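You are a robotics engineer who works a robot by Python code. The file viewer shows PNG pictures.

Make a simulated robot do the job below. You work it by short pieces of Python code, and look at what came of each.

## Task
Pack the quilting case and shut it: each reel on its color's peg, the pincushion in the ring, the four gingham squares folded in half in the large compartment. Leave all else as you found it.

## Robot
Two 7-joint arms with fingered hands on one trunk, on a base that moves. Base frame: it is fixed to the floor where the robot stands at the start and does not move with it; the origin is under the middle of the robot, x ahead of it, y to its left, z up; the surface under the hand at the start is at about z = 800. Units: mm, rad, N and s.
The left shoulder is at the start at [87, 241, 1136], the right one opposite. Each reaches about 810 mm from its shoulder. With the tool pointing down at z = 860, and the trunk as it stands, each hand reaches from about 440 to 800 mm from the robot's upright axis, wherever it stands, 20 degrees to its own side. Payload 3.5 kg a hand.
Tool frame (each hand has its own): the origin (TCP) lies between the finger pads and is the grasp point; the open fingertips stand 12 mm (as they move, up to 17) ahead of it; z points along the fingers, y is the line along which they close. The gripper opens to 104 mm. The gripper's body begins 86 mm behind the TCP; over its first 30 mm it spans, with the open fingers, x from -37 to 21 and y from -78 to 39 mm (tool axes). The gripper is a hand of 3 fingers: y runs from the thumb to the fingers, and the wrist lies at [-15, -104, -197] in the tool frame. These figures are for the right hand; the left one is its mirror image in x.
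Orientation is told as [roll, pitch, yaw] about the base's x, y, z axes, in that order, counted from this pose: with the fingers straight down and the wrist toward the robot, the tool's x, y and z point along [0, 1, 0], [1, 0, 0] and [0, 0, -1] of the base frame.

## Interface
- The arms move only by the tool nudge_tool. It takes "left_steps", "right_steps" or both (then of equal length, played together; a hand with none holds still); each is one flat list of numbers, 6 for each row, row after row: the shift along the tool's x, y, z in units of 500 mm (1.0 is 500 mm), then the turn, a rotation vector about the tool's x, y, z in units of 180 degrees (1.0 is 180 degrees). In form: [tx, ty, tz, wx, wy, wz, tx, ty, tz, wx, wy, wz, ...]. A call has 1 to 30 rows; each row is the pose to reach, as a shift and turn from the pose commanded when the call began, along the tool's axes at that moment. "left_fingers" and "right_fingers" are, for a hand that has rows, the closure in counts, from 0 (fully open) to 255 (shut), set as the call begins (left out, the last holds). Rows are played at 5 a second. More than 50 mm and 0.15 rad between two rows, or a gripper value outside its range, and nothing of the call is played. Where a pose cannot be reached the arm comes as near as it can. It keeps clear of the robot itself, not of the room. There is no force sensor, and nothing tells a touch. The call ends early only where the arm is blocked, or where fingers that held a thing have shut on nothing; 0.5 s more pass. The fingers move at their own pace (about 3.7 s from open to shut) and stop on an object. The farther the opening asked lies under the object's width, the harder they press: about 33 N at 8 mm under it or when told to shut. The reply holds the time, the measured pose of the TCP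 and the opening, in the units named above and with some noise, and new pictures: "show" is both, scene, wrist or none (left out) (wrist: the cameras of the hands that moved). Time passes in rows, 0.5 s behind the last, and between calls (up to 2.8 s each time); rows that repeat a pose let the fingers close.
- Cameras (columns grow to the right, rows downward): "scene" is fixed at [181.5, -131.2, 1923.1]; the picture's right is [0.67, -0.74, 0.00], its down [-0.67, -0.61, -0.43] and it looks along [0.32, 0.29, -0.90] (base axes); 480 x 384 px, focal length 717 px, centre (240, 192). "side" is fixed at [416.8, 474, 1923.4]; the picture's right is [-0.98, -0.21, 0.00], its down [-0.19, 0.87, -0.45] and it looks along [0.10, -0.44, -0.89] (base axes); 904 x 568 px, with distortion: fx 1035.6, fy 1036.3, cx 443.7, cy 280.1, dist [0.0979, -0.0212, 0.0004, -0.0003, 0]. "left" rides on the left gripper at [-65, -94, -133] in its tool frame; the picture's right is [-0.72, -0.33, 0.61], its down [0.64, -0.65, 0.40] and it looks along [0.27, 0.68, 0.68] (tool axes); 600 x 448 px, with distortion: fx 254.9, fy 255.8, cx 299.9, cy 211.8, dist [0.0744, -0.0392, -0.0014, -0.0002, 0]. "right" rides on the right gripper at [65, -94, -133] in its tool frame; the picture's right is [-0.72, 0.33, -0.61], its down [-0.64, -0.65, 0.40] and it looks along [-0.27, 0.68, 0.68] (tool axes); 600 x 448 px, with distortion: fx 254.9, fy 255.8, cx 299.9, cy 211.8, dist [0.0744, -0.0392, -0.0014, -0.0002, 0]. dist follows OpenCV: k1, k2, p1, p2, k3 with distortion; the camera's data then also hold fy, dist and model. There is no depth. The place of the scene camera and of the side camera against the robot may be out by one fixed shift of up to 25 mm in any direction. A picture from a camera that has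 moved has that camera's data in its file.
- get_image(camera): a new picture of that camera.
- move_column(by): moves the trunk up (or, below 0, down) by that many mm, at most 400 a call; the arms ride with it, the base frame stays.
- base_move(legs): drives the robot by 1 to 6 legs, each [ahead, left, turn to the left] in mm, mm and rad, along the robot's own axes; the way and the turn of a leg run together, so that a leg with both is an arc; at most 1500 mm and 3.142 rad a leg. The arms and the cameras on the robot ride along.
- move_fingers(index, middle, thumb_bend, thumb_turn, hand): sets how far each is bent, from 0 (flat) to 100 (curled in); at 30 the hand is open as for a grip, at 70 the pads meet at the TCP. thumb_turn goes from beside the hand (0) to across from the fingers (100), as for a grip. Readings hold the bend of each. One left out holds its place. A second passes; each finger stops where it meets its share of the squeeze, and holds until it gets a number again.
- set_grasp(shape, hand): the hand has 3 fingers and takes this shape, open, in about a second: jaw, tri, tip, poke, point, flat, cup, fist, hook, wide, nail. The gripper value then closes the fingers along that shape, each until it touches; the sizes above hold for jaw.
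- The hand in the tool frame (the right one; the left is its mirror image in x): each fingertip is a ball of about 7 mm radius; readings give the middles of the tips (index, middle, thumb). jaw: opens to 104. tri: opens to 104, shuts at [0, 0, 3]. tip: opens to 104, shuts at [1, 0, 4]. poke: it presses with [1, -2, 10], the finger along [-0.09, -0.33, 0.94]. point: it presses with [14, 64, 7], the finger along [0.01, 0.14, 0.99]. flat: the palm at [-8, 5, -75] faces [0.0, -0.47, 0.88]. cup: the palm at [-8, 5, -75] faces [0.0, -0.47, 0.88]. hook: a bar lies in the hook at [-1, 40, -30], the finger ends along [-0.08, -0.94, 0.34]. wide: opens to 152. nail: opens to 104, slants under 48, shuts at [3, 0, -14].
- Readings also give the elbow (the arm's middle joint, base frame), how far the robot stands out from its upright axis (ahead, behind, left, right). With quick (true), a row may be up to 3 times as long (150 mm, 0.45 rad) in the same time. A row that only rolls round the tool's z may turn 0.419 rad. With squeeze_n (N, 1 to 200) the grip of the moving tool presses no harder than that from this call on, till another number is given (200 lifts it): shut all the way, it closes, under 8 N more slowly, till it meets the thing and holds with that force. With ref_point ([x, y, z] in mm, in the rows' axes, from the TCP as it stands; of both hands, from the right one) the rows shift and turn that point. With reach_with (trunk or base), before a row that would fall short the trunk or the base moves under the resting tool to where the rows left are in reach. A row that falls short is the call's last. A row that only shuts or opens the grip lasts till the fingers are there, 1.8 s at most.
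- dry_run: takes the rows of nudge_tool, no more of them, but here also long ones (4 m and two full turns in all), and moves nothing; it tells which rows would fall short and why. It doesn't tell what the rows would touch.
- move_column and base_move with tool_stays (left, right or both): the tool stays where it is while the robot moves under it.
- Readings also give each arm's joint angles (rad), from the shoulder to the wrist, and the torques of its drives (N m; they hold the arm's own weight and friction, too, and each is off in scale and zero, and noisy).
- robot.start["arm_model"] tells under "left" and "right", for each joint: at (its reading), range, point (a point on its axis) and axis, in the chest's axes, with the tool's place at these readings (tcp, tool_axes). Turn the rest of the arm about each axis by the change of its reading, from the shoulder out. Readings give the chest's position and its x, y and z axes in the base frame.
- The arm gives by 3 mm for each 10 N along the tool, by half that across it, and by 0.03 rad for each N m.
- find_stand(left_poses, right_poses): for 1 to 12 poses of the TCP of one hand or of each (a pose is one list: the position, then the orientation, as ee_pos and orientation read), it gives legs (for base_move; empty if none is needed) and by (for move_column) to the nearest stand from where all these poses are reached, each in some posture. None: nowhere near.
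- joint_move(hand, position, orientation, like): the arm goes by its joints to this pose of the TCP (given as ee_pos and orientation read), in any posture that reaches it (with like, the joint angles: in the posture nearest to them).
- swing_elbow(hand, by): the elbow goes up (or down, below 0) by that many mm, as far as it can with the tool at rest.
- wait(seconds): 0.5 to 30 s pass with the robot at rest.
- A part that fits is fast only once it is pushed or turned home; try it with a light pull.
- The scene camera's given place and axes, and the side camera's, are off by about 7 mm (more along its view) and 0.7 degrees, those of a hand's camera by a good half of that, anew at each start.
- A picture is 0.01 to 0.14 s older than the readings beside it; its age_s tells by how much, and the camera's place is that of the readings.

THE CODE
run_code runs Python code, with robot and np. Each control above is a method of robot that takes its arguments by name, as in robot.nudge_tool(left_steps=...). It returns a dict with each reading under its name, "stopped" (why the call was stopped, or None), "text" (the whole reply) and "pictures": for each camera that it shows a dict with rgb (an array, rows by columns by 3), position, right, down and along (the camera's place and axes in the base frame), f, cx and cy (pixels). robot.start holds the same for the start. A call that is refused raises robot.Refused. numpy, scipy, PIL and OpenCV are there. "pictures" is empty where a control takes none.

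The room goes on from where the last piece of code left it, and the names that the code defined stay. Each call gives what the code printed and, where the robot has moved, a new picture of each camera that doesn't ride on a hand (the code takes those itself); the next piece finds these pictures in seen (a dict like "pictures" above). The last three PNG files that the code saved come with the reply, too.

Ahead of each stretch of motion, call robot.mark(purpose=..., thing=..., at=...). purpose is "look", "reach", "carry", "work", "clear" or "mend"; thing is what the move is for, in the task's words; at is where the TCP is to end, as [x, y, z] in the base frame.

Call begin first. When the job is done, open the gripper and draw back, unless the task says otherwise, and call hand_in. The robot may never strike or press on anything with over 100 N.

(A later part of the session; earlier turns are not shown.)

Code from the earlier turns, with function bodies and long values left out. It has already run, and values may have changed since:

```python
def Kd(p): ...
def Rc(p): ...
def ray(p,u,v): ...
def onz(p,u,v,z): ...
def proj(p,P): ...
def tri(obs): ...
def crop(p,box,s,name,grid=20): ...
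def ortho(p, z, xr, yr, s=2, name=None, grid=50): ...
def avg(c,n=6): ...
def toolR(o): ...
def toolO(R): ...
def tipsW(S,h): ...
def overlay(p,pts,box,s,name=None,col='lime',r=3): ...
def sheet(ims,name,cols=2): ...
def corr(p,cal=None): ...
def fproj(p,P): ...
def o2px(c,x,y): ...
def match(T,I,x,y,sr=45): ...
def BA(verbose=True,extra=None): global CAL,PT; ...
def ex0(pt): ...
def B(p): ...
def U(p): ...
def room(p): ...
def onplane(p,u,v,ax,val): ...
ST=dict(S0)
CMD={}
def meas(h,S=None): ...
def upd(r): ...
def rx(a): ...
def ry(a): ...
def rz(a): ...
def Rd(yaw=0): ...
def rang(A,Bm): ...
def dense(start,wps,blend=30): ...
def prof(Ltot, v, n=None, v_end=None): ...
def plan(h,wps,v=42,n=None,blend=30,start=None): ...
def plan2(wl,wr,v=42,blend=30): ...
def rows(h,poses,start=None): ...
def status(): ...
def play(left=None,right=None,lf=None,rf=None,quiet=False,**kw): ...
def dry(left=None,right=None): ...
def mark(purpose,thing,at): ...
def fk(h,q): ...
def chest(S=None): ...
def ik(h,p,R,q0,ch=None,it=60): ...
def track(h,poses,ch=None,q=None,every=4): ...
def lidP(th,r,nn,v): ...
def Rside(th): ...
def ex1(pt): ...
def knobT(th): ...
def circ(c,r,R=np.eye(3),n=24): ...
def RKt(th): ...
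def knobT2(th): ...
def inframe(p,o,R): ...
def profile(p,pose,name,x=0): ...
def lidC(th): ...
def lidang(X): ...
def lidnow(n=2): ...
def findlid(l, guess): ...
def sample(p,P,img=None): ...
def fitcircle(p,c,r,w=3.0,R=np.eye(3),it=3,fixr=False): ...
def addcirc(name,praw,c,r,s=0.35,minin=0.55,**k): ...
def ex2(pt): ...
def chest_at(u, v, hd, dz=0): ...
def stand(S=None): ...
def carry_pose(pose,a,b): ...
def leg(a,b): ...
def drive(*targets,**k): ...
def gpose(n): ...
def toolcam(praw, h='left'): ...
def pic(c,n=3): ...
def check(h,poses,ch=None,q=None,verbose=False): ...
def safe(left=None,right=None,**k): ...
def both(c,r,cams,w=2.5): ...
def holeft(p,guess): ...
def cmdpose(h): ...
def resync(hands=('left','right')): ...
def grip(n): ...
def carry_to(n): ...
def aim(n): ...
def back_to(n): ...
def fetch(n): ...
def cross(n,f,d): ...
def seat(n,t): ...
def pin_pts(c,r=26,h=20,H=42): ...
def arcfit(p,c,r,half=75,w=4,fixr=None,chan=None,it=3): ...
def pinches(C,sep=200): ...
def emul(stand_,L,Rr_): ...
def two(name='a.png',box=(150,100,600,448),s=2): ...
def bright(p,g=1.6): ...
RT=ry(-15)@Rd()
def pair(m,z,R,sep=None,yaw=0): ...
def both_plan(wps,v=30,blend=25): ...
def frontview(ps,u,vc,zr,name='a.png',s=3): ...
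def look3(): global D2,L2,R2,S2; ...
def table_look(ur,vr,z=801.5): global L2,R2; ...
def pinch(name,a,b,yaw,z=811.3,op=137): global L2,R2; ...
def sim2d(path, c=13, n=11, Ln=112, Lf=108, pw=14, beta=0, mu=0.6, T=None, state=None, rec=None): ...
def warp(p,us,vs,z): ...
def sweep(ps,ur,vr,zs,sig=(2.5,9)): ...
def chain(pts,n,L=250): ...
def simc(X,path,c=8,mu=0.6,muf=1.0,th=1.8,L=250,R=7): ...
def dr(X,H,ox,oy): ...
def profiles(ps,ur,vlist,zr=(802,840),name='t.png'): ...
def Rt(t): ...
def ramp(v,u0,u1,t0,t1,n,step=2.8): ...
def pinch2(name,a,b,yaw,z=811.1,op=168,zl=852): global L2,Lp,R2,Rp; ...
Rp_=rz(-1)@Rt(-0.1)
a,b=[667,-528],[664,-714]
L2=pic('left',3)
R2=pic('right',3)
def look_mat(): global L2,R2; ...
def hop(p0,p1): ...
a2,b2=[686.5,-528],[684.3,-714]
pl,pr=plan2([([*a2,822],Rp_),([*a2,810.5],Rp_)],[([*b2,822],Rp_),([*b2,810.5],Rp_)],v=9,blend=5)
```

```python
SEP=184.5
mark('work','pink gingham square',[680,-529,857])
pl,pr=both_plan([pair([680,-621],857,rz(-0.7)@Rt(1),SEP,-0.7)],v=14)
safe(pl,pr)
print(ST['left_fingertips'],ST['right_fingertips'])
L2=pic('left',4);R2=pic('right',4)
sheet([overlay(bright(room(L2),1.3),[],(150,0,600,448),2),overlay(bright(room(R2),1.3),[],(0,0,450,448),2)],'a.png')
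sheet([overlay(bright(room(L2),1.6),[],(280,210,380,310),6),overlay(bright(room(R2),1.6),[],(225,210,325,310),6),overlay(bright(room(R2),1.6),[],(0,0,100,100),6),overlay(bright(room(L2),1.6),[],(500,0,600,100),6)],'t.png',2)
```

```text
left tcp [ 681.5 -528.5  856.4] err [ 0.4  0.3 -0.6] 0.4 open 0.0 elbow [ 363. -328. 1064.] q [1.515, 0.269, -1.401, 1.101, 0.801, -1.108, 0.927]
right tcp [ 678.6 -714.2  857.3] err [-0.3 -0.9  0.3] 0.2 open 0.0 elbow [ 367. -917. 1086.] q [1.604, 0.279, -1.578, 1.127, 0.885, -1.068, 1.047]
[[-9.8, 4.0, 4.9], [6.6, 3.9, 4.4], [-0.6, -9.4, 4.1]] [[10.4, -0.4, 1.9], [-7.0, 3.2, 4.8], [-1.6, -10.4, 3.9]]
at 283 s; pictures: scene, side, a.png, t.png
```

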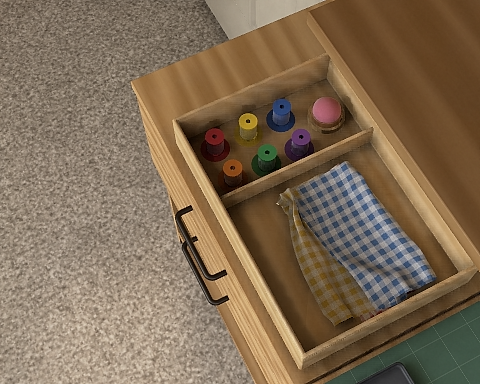

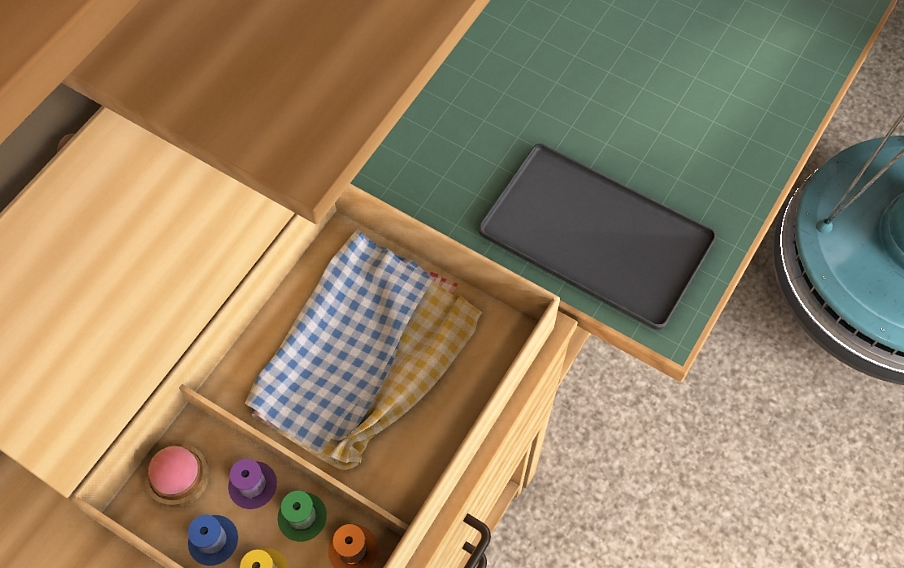

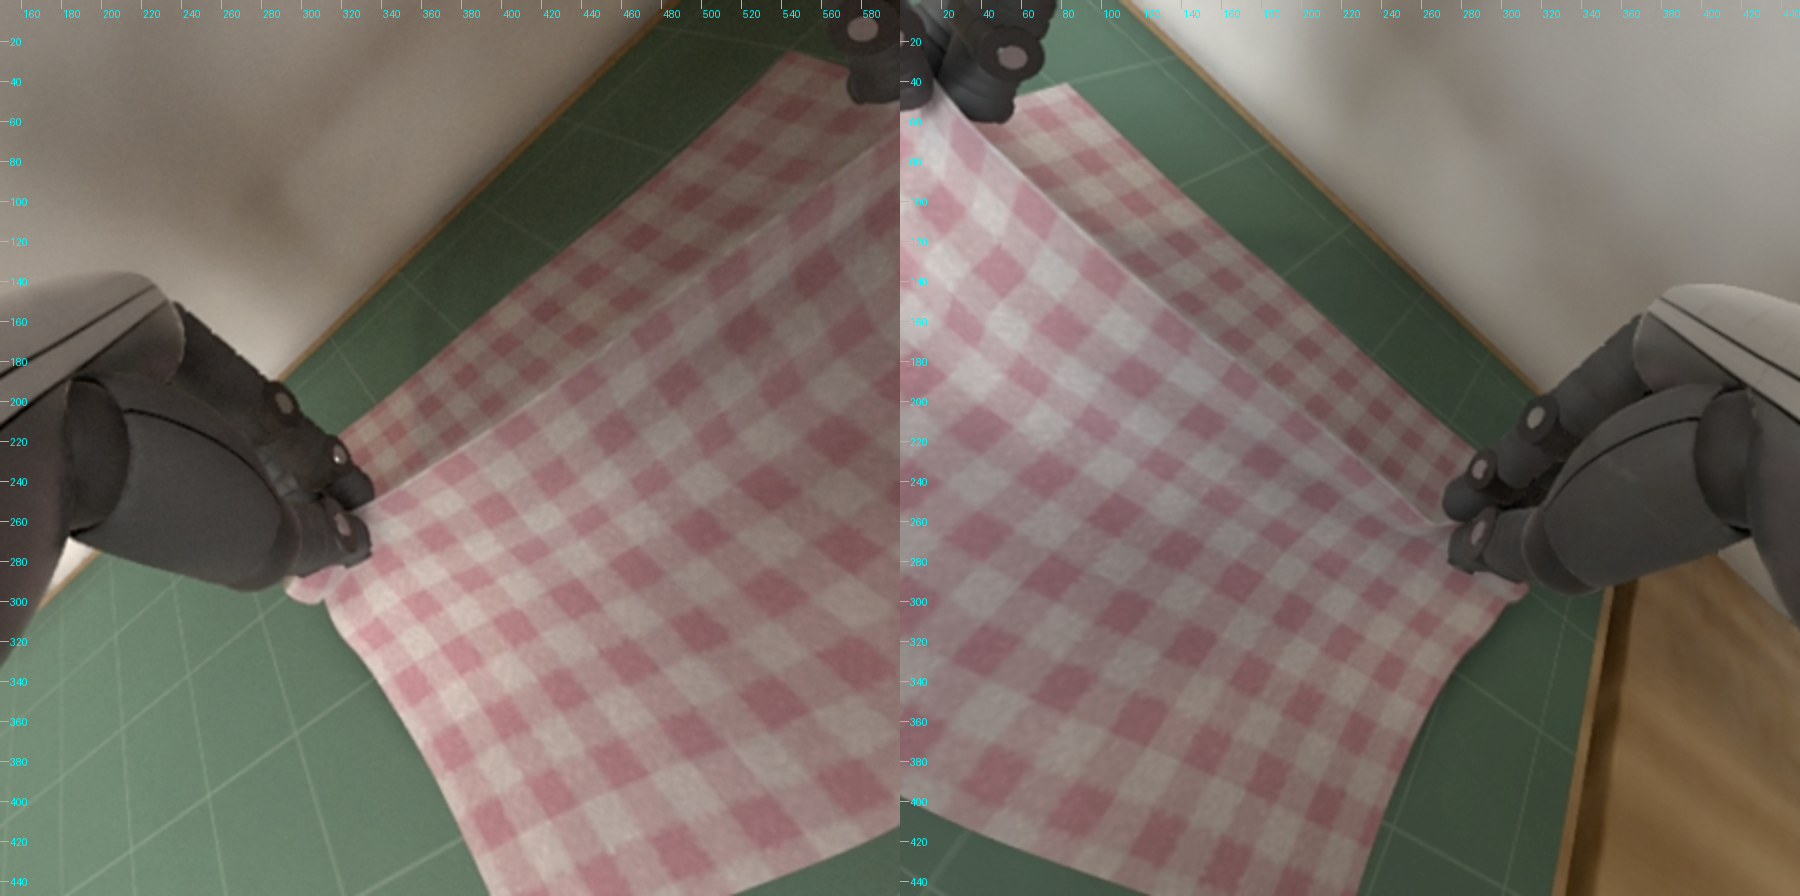

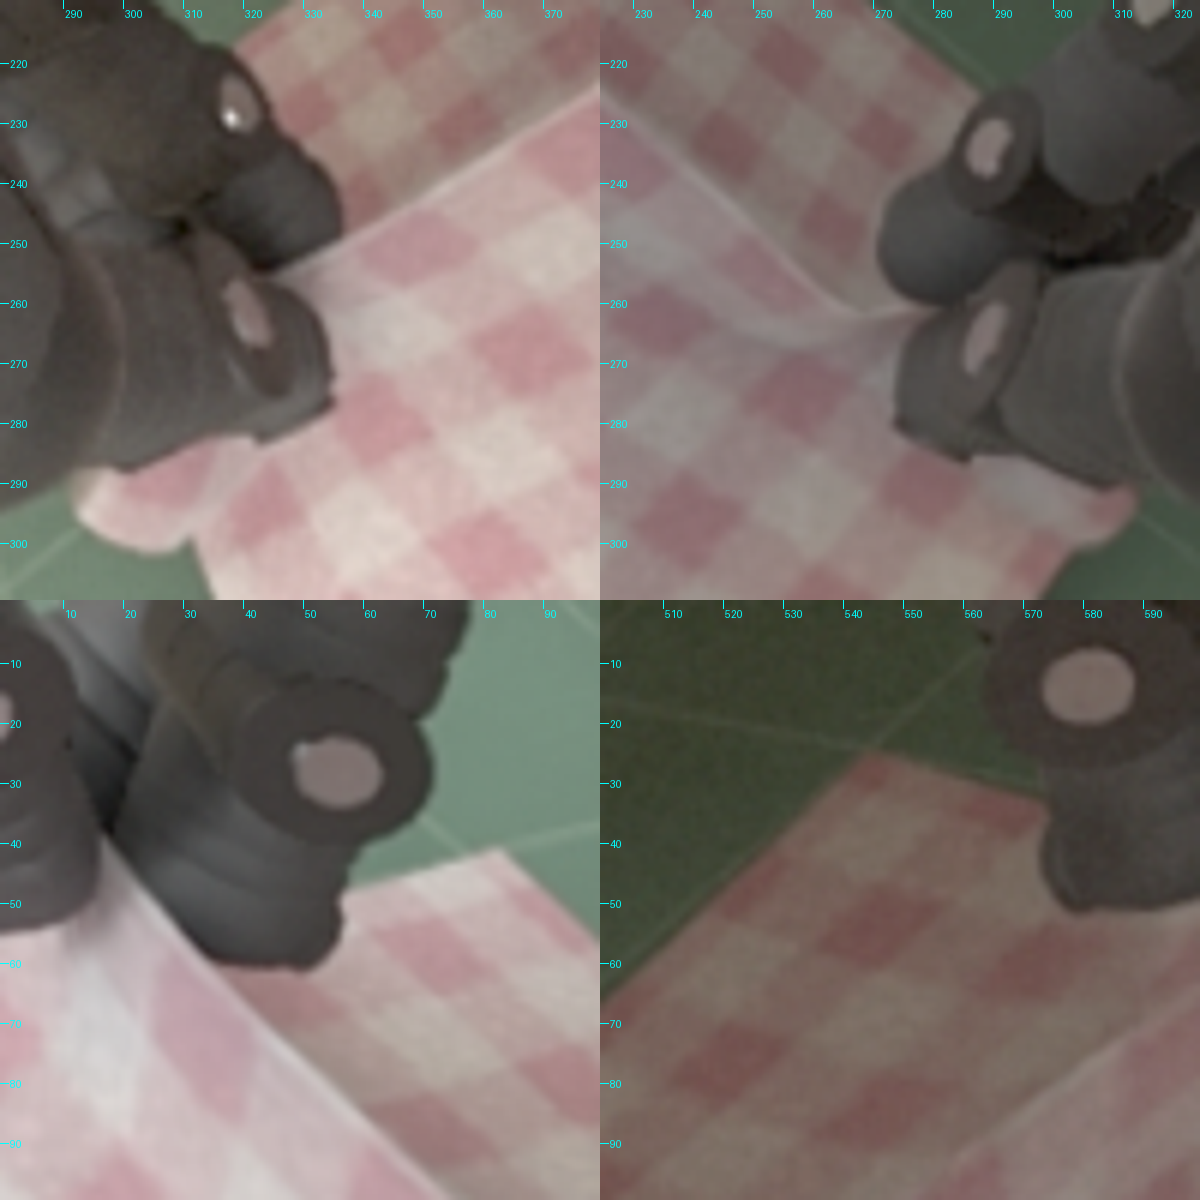

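```python
mark('carry','pink gingham square',[505,-529,1046])
pl,pr=both_plan([pair([665,-621],925,Rt(4)),pair([590,-621],995,Rt(10)),pair([505,-621],1046,RT)],v=22,blend=40)
safe(pl,pr)
print(ST['left_fingertips'],ST['right_fingertips'])
L2=pic('left',4);R2=pic('right',4)
sheet([overlay(bright(room(L2),1.3),[],(150,0,600,448),2),overlay(bright(room(R2),1.3),[],(0,0,450,448),2)],'a.png')
sheet([overlay(bright(room(L2),1.6),[],(280,210,380,310),6),overlay(bright(room(R2),1.6),[],(225,210,325,310),6)],'t.png',2)
```

```text
left tcp [ 505.  -529.1 1045.9] err [-0.  -0.4 -0.1] 0.3 open 0.0 elbow [ 342. -243. 1141.] q [1.761, 0.562, -1.288, 2.176, 0.81, -1.761, 1.421]
right tcp [ 505.  -713.6 1046.3] err [-0.  -0.4  0.3] 0.2 open 0.0 elbow [  334. -1006.  1181.] q [1.929, 0.593, -1.464, 2.18, 0.892, -1.648, 1.525]
[[-10.4, 2.9, 4.2], [6.6, 3.9, 4.4], [0.0, -9.0, 3.9]] [[8.9, -1.0, 3.0], [-5.7, 3.3, 4.5], [-2.0, -10.6, 3.7]]
at 291 s; pictures: scene, side, a.png, t.png
```

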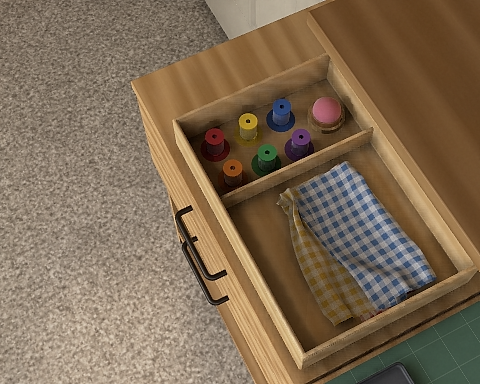

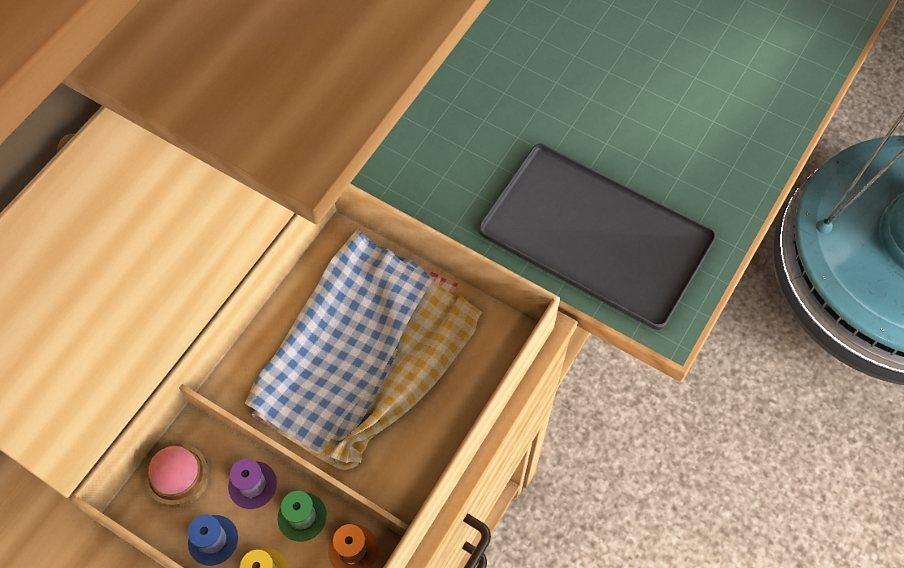

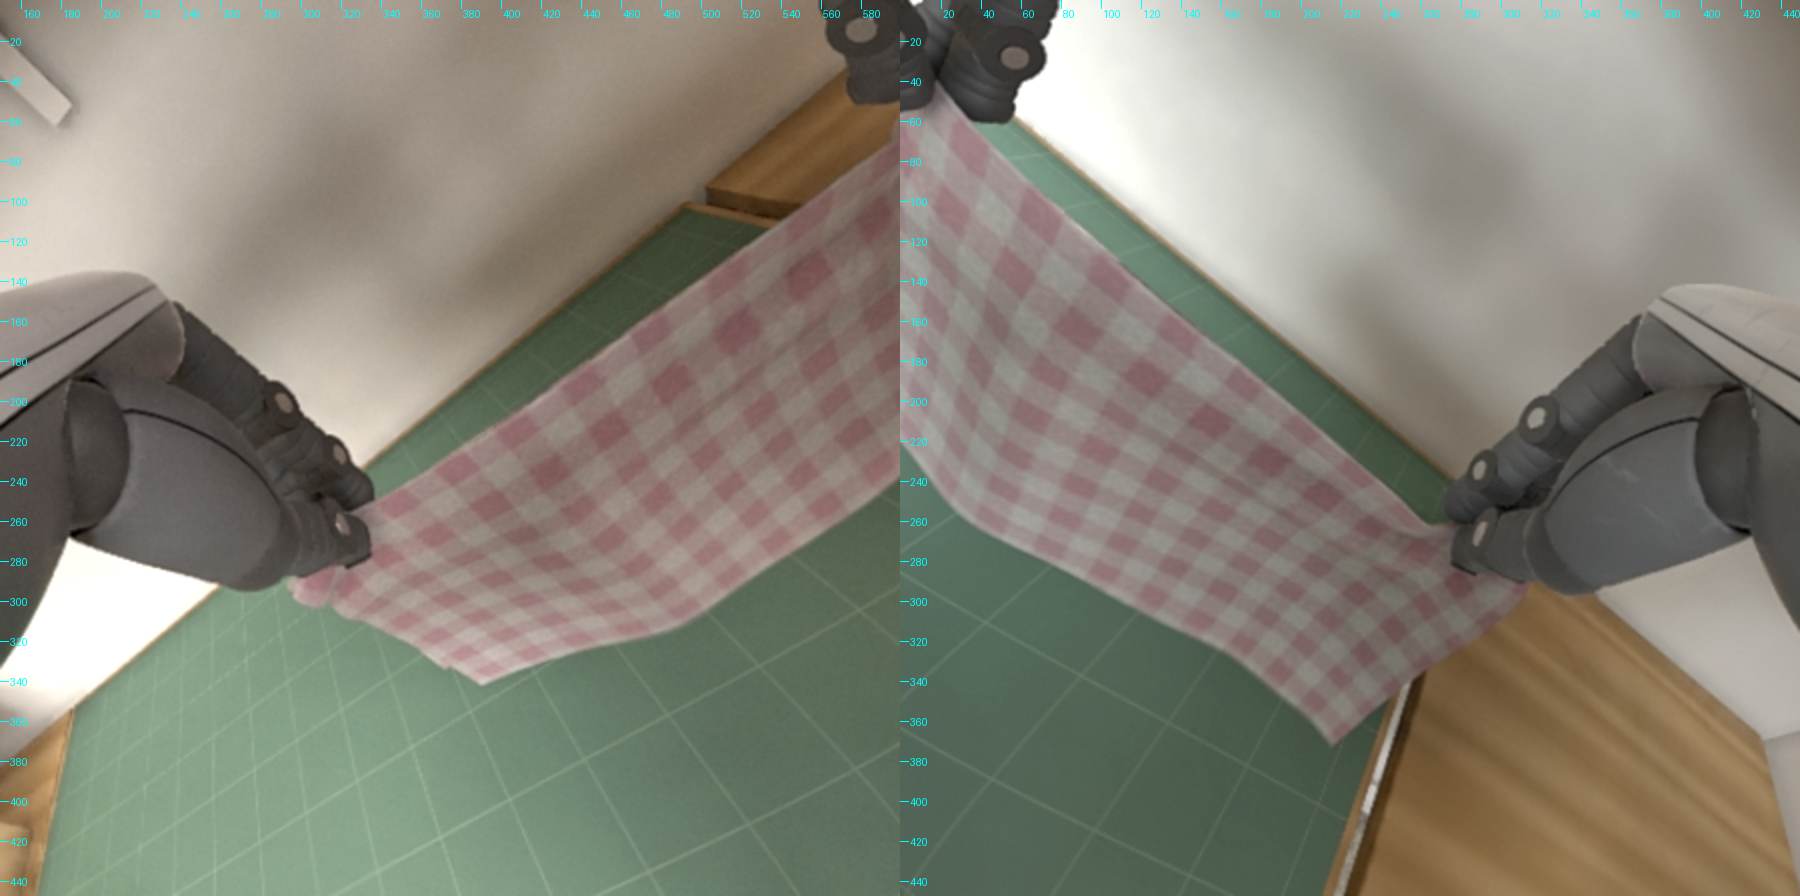

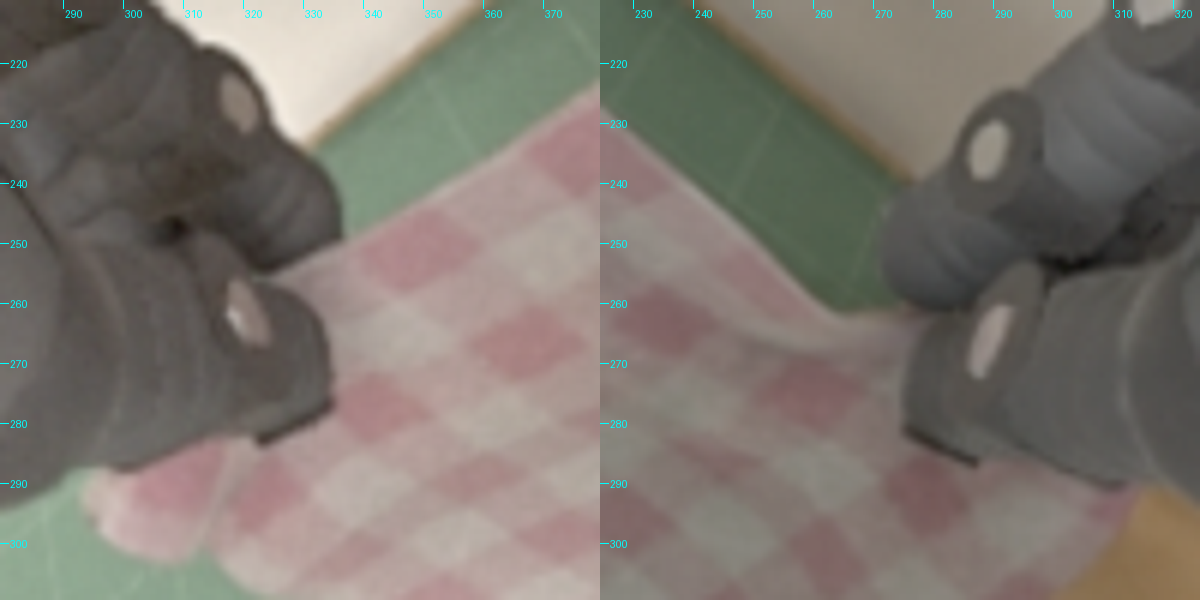

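```python
mark('carry','pink gingham square',[500,344,1046])
drive([-18,252,0])
look3()
D2=pic('side',6);S2=pic('scene',6)
sheet([overlay(bright(room(D2),1.4),[],(280,350,380,460),8),overlay(bright(room(D2),1.4),[],(375,200,495,310),8),overlay(bright(room(S2),1.7),[],(325,220,415,310),9),overlay(bright(room(S2),1.7),[],(255,115,345,205),9)],'t.png',2)
```

```text
legs [[-3.396, 870.78, -0.002]] stopped None stand [-22.  250.5   0.9]
left tcp [ 495.4  349.7 1045.7] err [ 0.1 -0.6  0.2] 0.0 open 0.0 elbow [ 329.  635. 1141.] q [1.761, 0.562, -1.288, 2.176, 0.81, -1.759, 1.421]
right tcp [ 497.   165.2 1046.2] err [ 0.2 -0.3  0.2] 0.1 open 0.0 elbow [ 330. -129. 1181.] q [1.929, 0.593, -1.464, 2.18, 0.892, -1.648, 1.525]
at 312 s; pictures: scene, side, a.png, t.png
```

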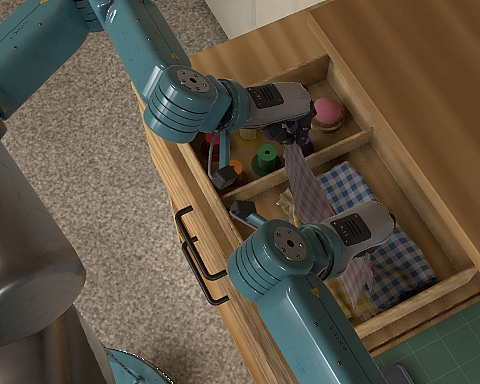

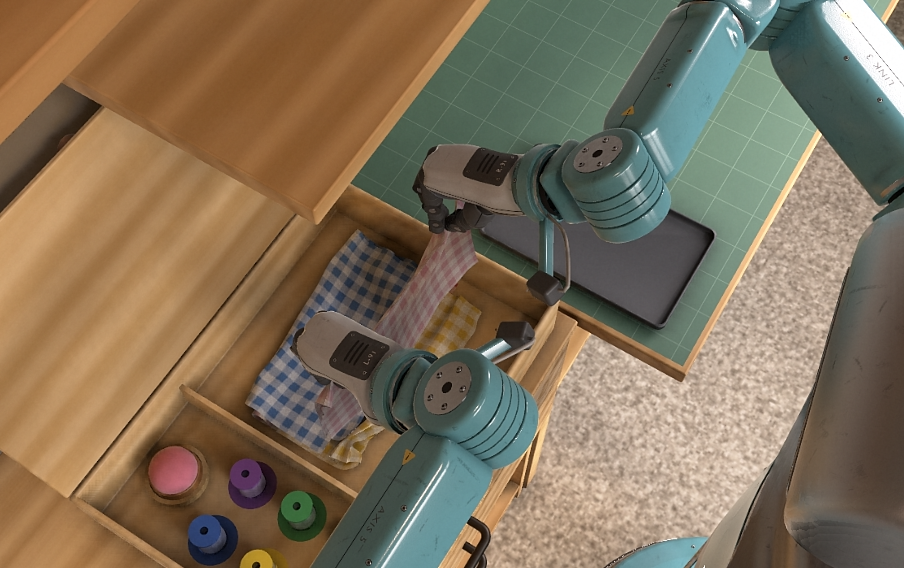

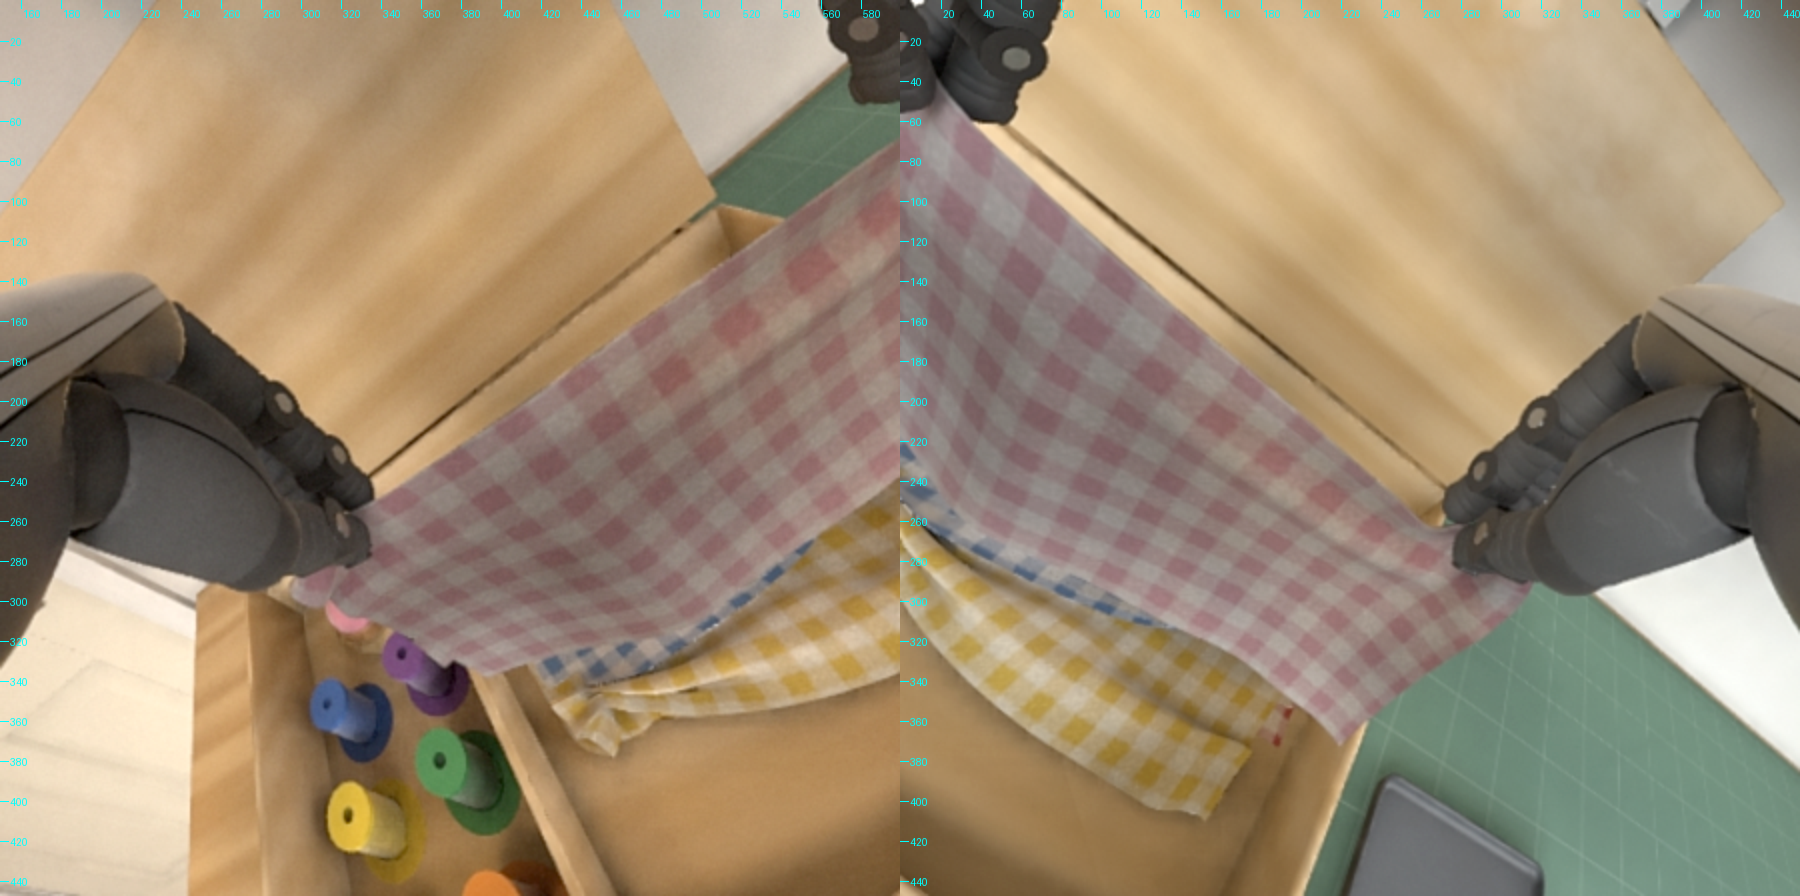

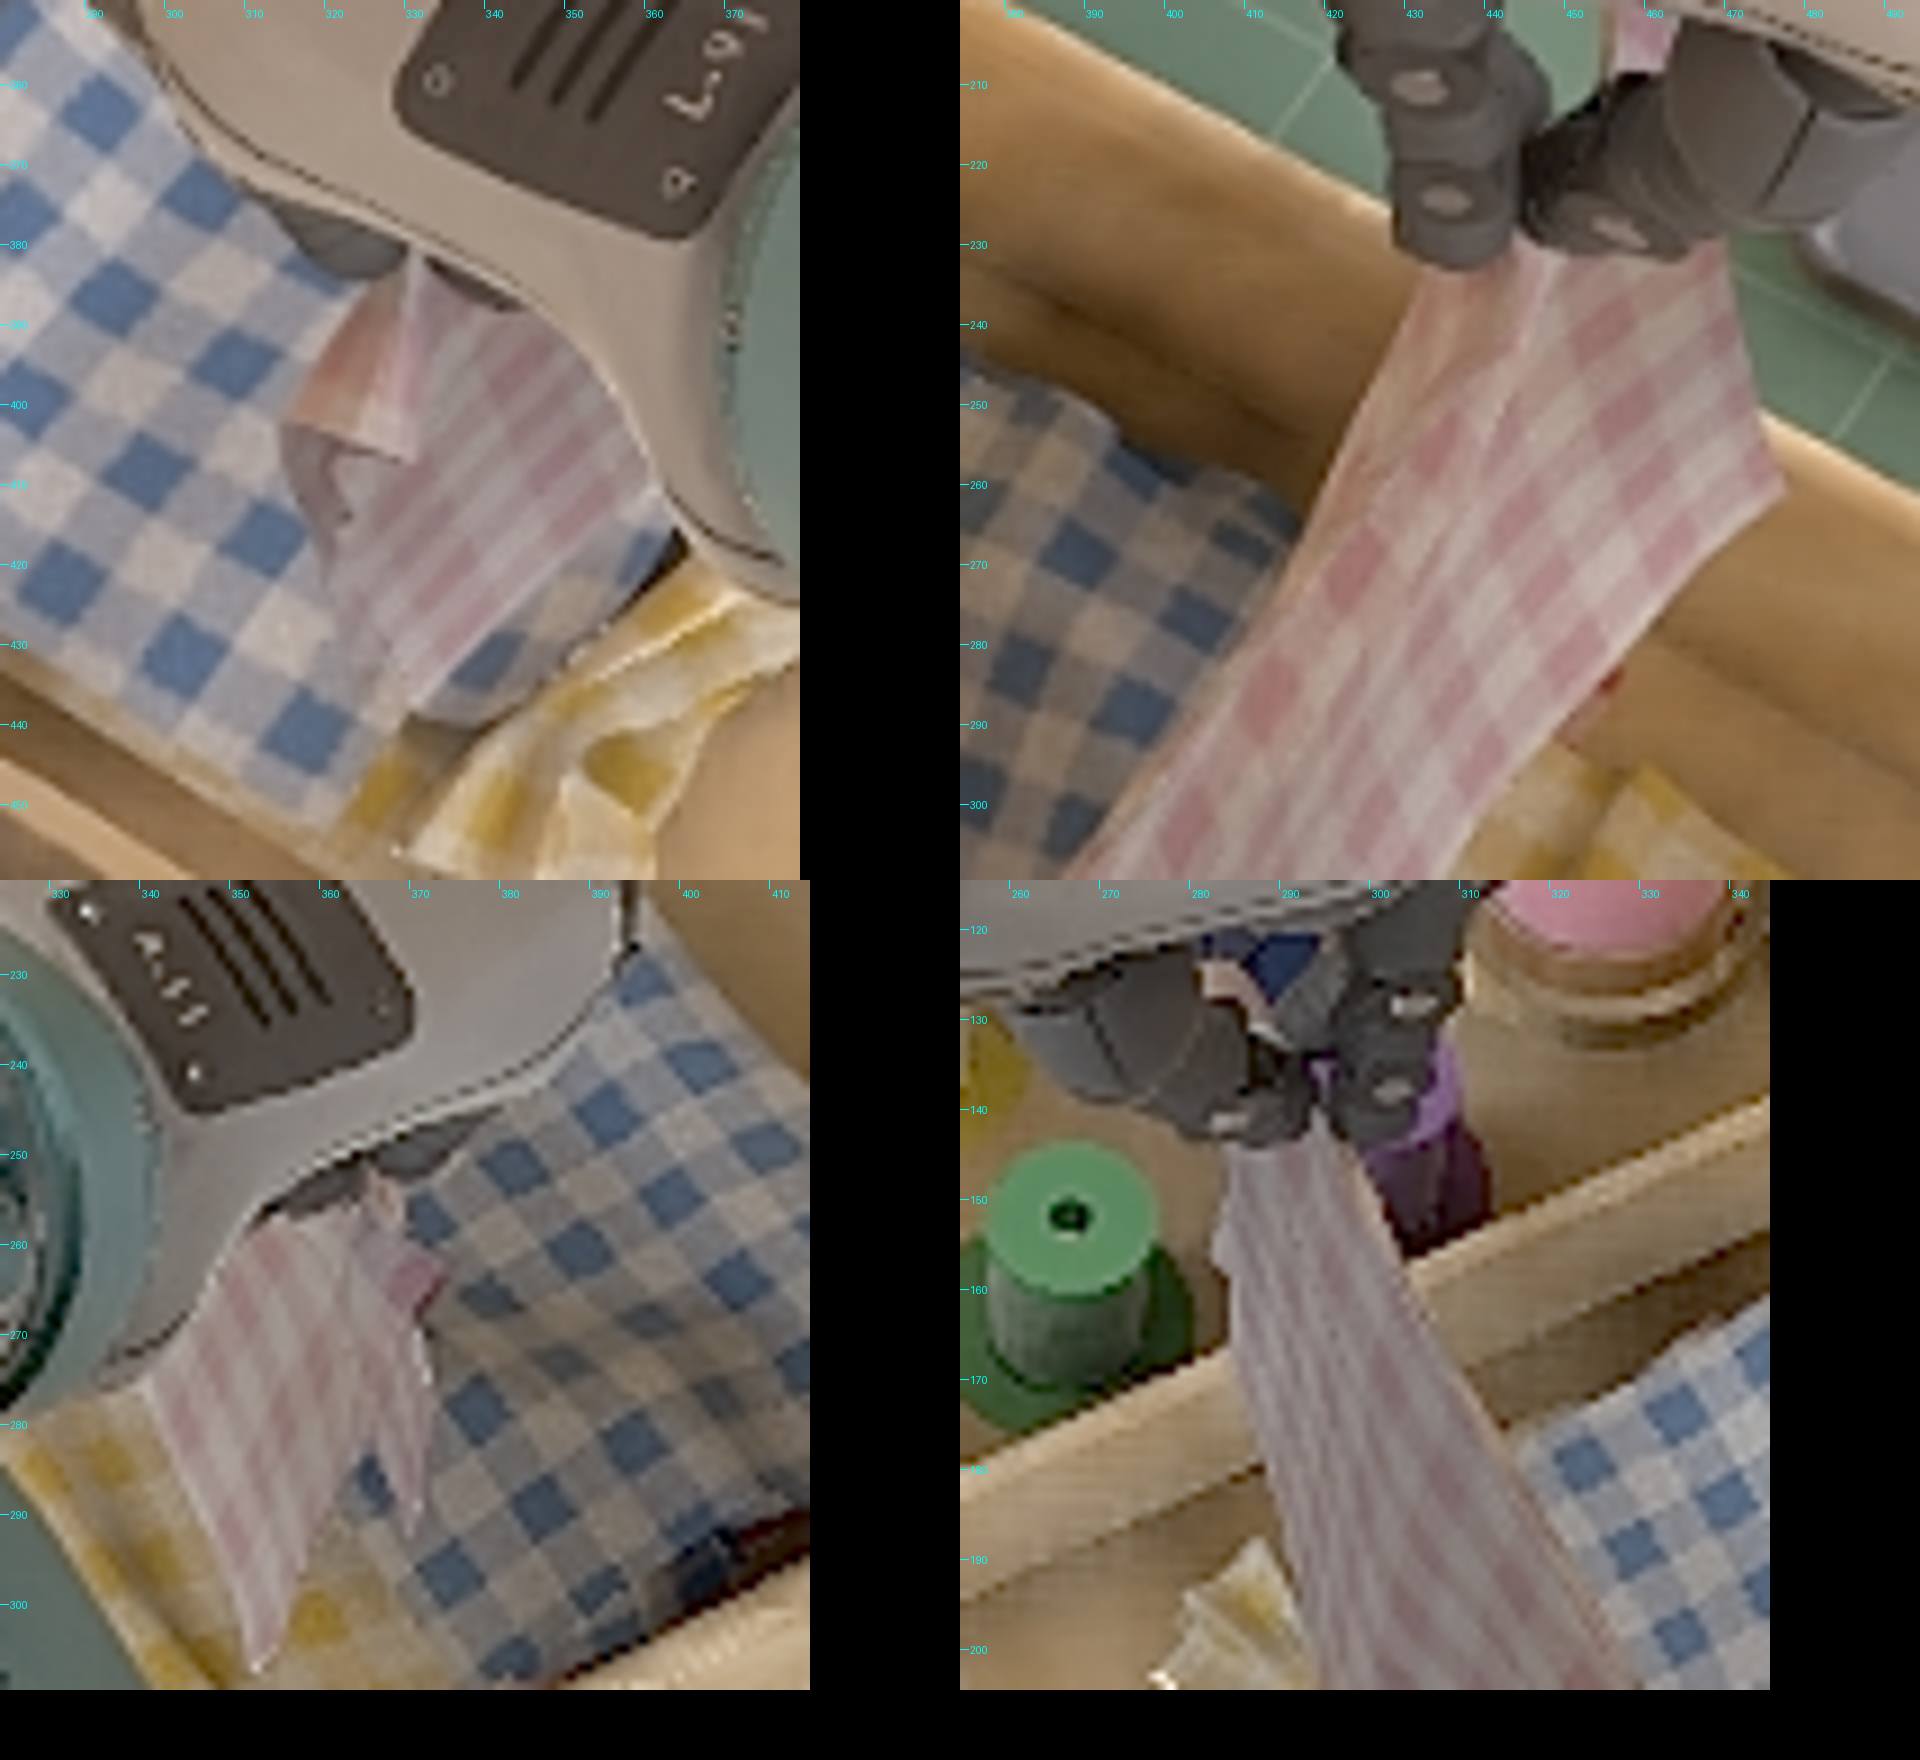

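```python
L,R_,D,S=room(L2),room(R2),room(D2),room(S2)
for nm,ob in (('nearR',[(R_,220,372),(D,478,260),(S,353,307)]),('nearL',[(L,392,337),(D,327,441)]),('nearL2',[(L,392,337),(S,282,157)])):
    X,e=tri(ob);print(nm,X.round(0),e)
print('farR',[onz(S,370,292,z).round(0) for z in (925,935)])
VP=252.
mark('carry','pink gingham square',[648,344,972])
pl,pr=both_plan([pair([590,VP],1005,RT),pair([648,VP],972,RT)],v=22,blend=40)
safe(pl,pr)
look3()
```

```text
nearR [477. 128. 915.] [array([ 1. , -0.9]), array([-0.3,  0.5]), array([-0.4,  0.4])]
nearL [505. 375. 899.] [array([0.2, 0.9]), array([-0.4, -0.7])]
nearL2 [494. 371. 931.] [array([-9.6, -1.8]), array([-0.2,  5. ])]
farR [array([507., 134., 925.]), array([504., 132., 935.])]
left tcp [648.4 344.1 972. ] err [ 0.4 -0.1 -0. ] 0.0 open 0.0 elbow [ 346.  593. 1103.] q [1.635, 0.414, -1.386, 1.543, 0.632, -1.293, 1.166]
right tcp [648.1 160.3 972.2] err [0.1 0.5 0.2] 0.1 open 0.0 elbow [ 350.  -94. 1132.] q [1.754, 0.468, -1.553, 1.58, 0.709, -1.23, 1.272]
at 321 s; pictures: scene, side, a.png, t.png
```

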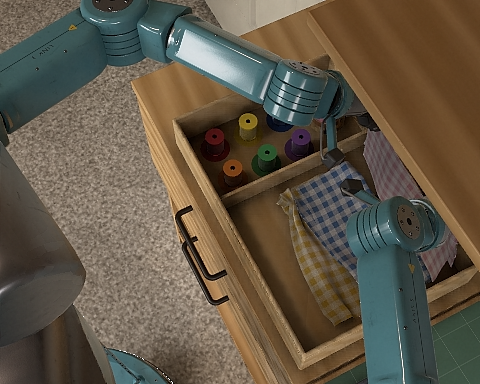

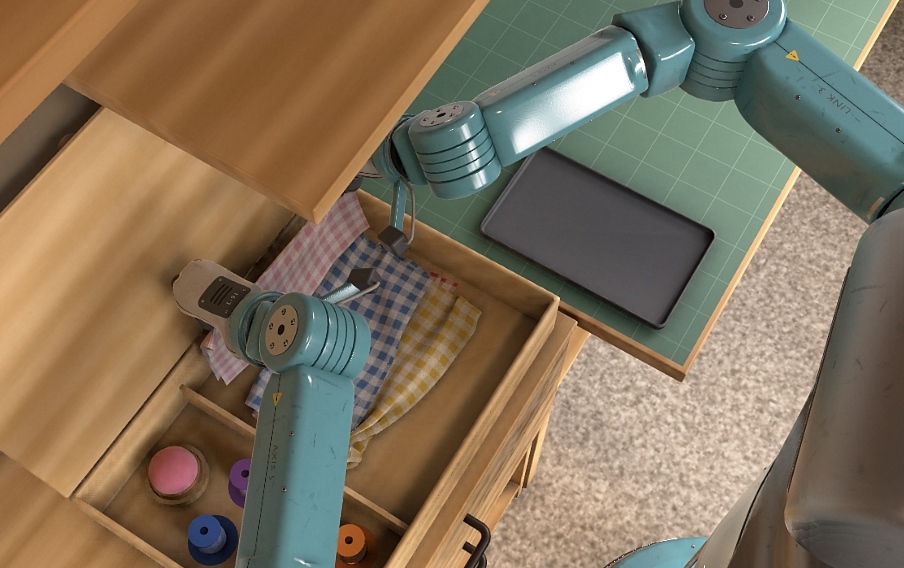

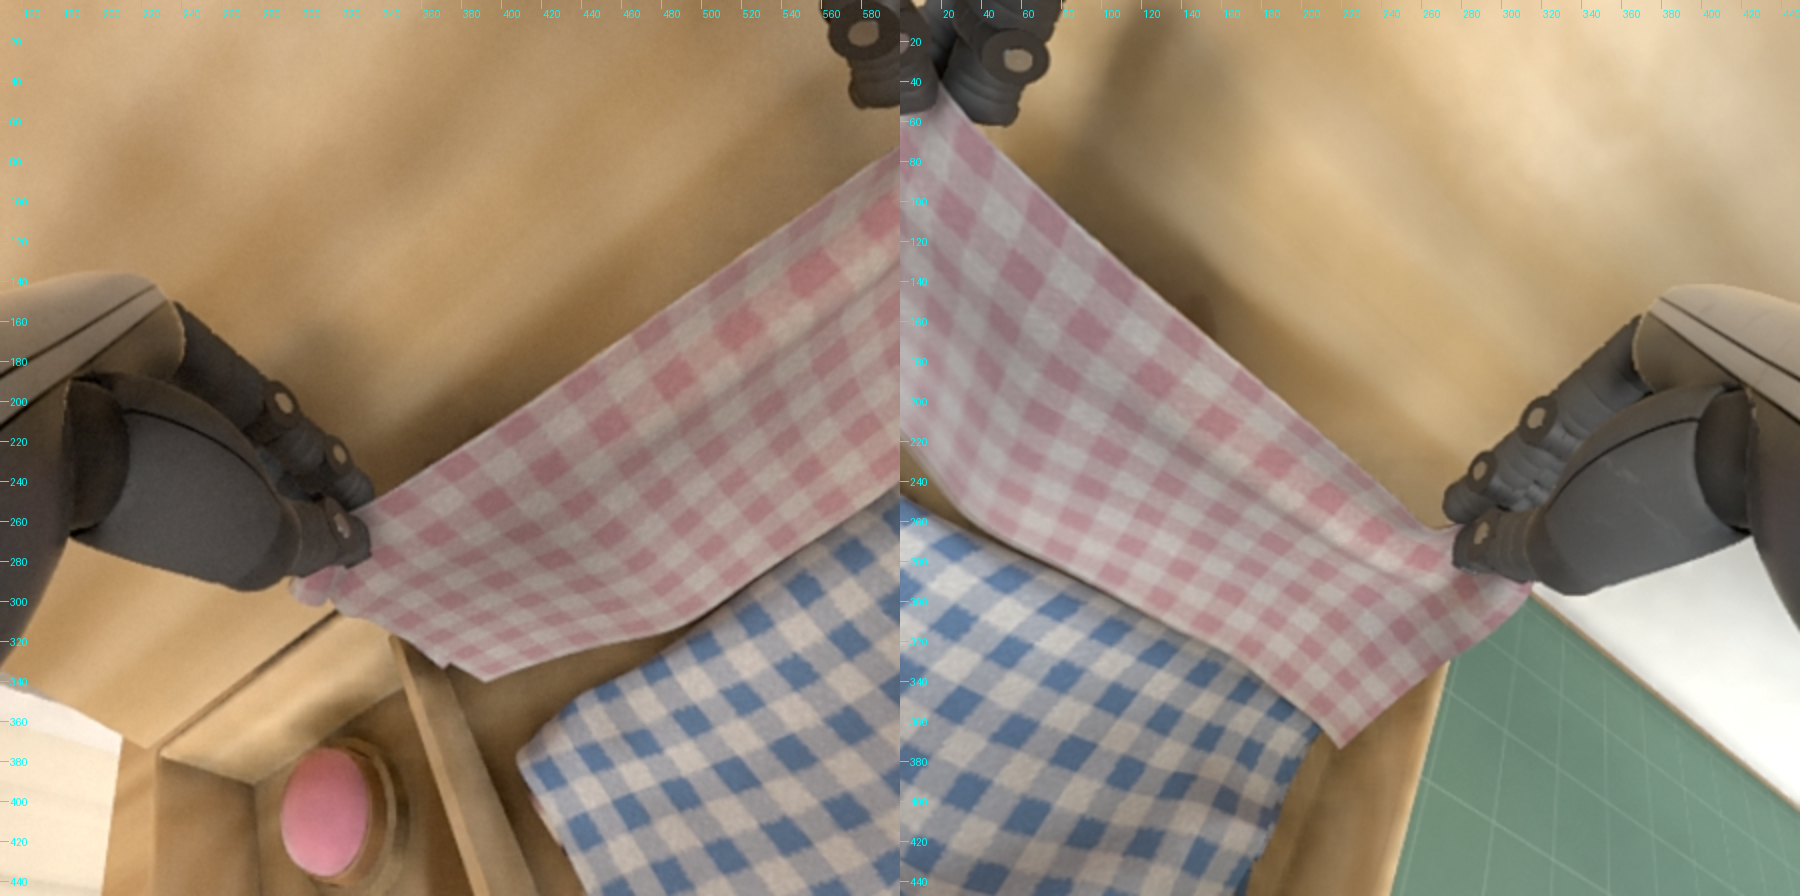

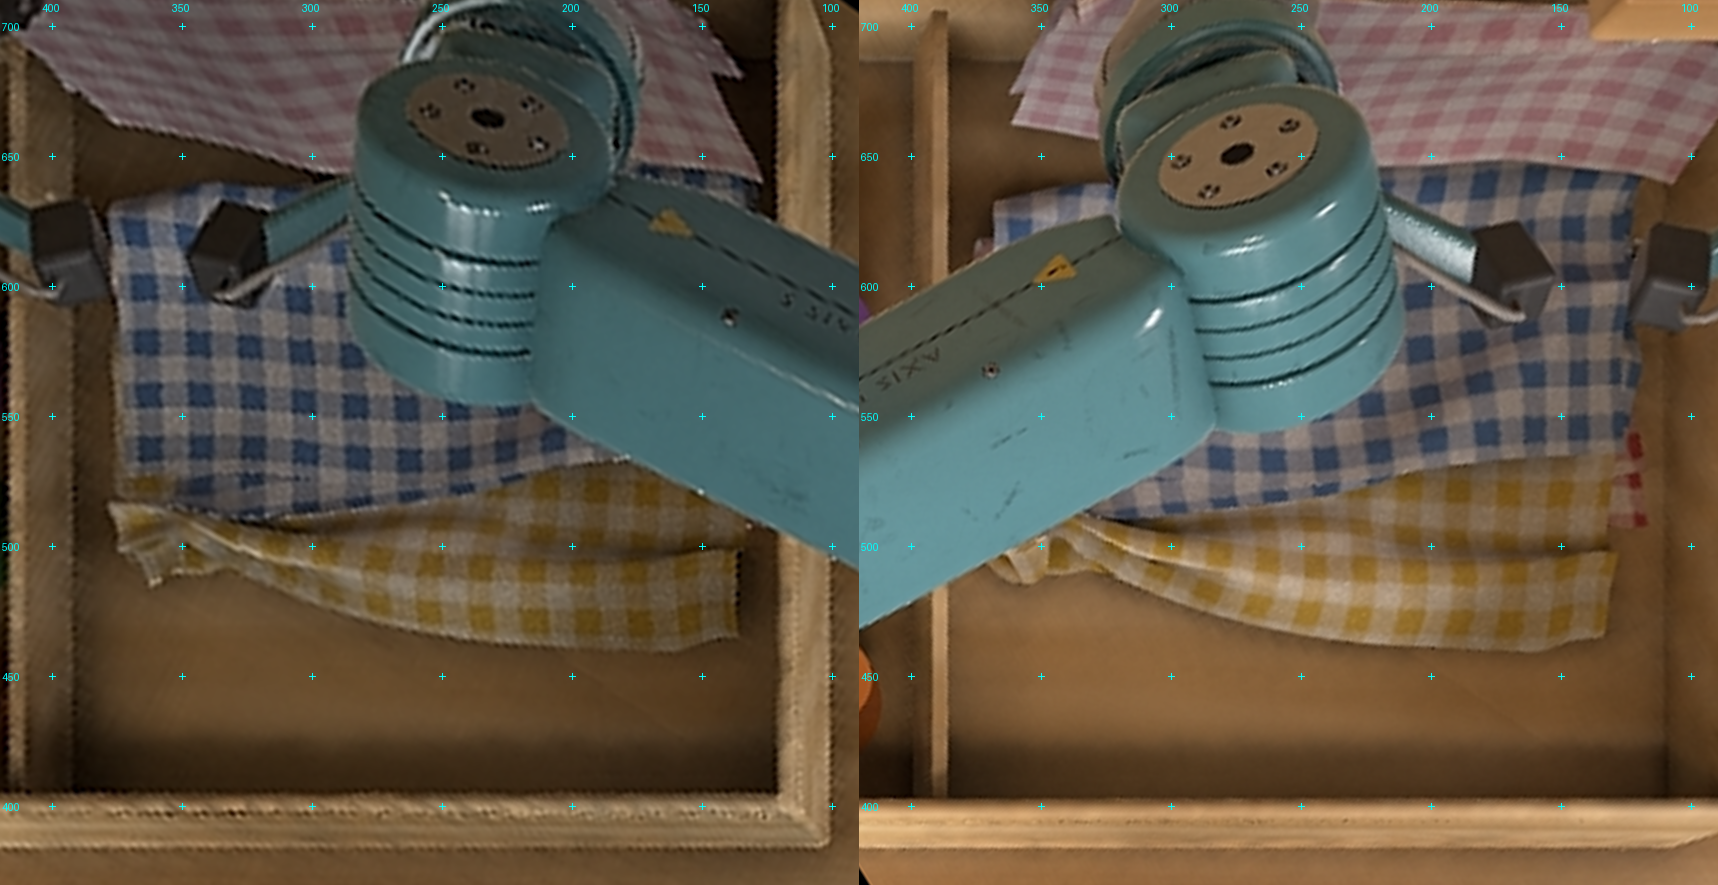

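```python
status()
mark('carry','pink gingham square',[524,344,838])
pl,pr=both_plan([pair([626,VP],957,RT),pair([548,VP],868,Rt(16)),pair([524,VP],838,Rt(16))],v=16,blend=20)
safe(pl,pr)
look3()
```

```text
left tcp [648.4 344.1 972. ] err [ 0.4 -0.1 -0. ] 0.0 open 0.0 elbow [ 346.  593. 1103.] q [1.635, 0.414, -1.386, 1.543, 0.632, -1.293, 1.166]
right tcp [648.1 160.3 972.2] err [0.1 0.5 0.2] 0.1 open 0.0 elbow [ 350.  -94. 1132.] q [1.754, 0.468, -1.553, 1.58, 0.709, -1.23, 1.272]
left tcp [523.6 344.3 838.6] err [-0.4  0.   0.6] 0.2 open 0.0 elbow [ 309.  631. 1025.] q [1.351, 0.552, -1.573, 1.998, 0.241, -1.442, 1.534]
right tcp [524.4 160.1 838.1] err [0.4 0.3 0.1] 0.2 open 0.0 elbow [ 325. -125. 1057.] q [1.491, 0.578, -1.737, 2.021, 0.29, -1.414, 1.67]
at 330 s; pictures: scene, side, a.png, t.png
```

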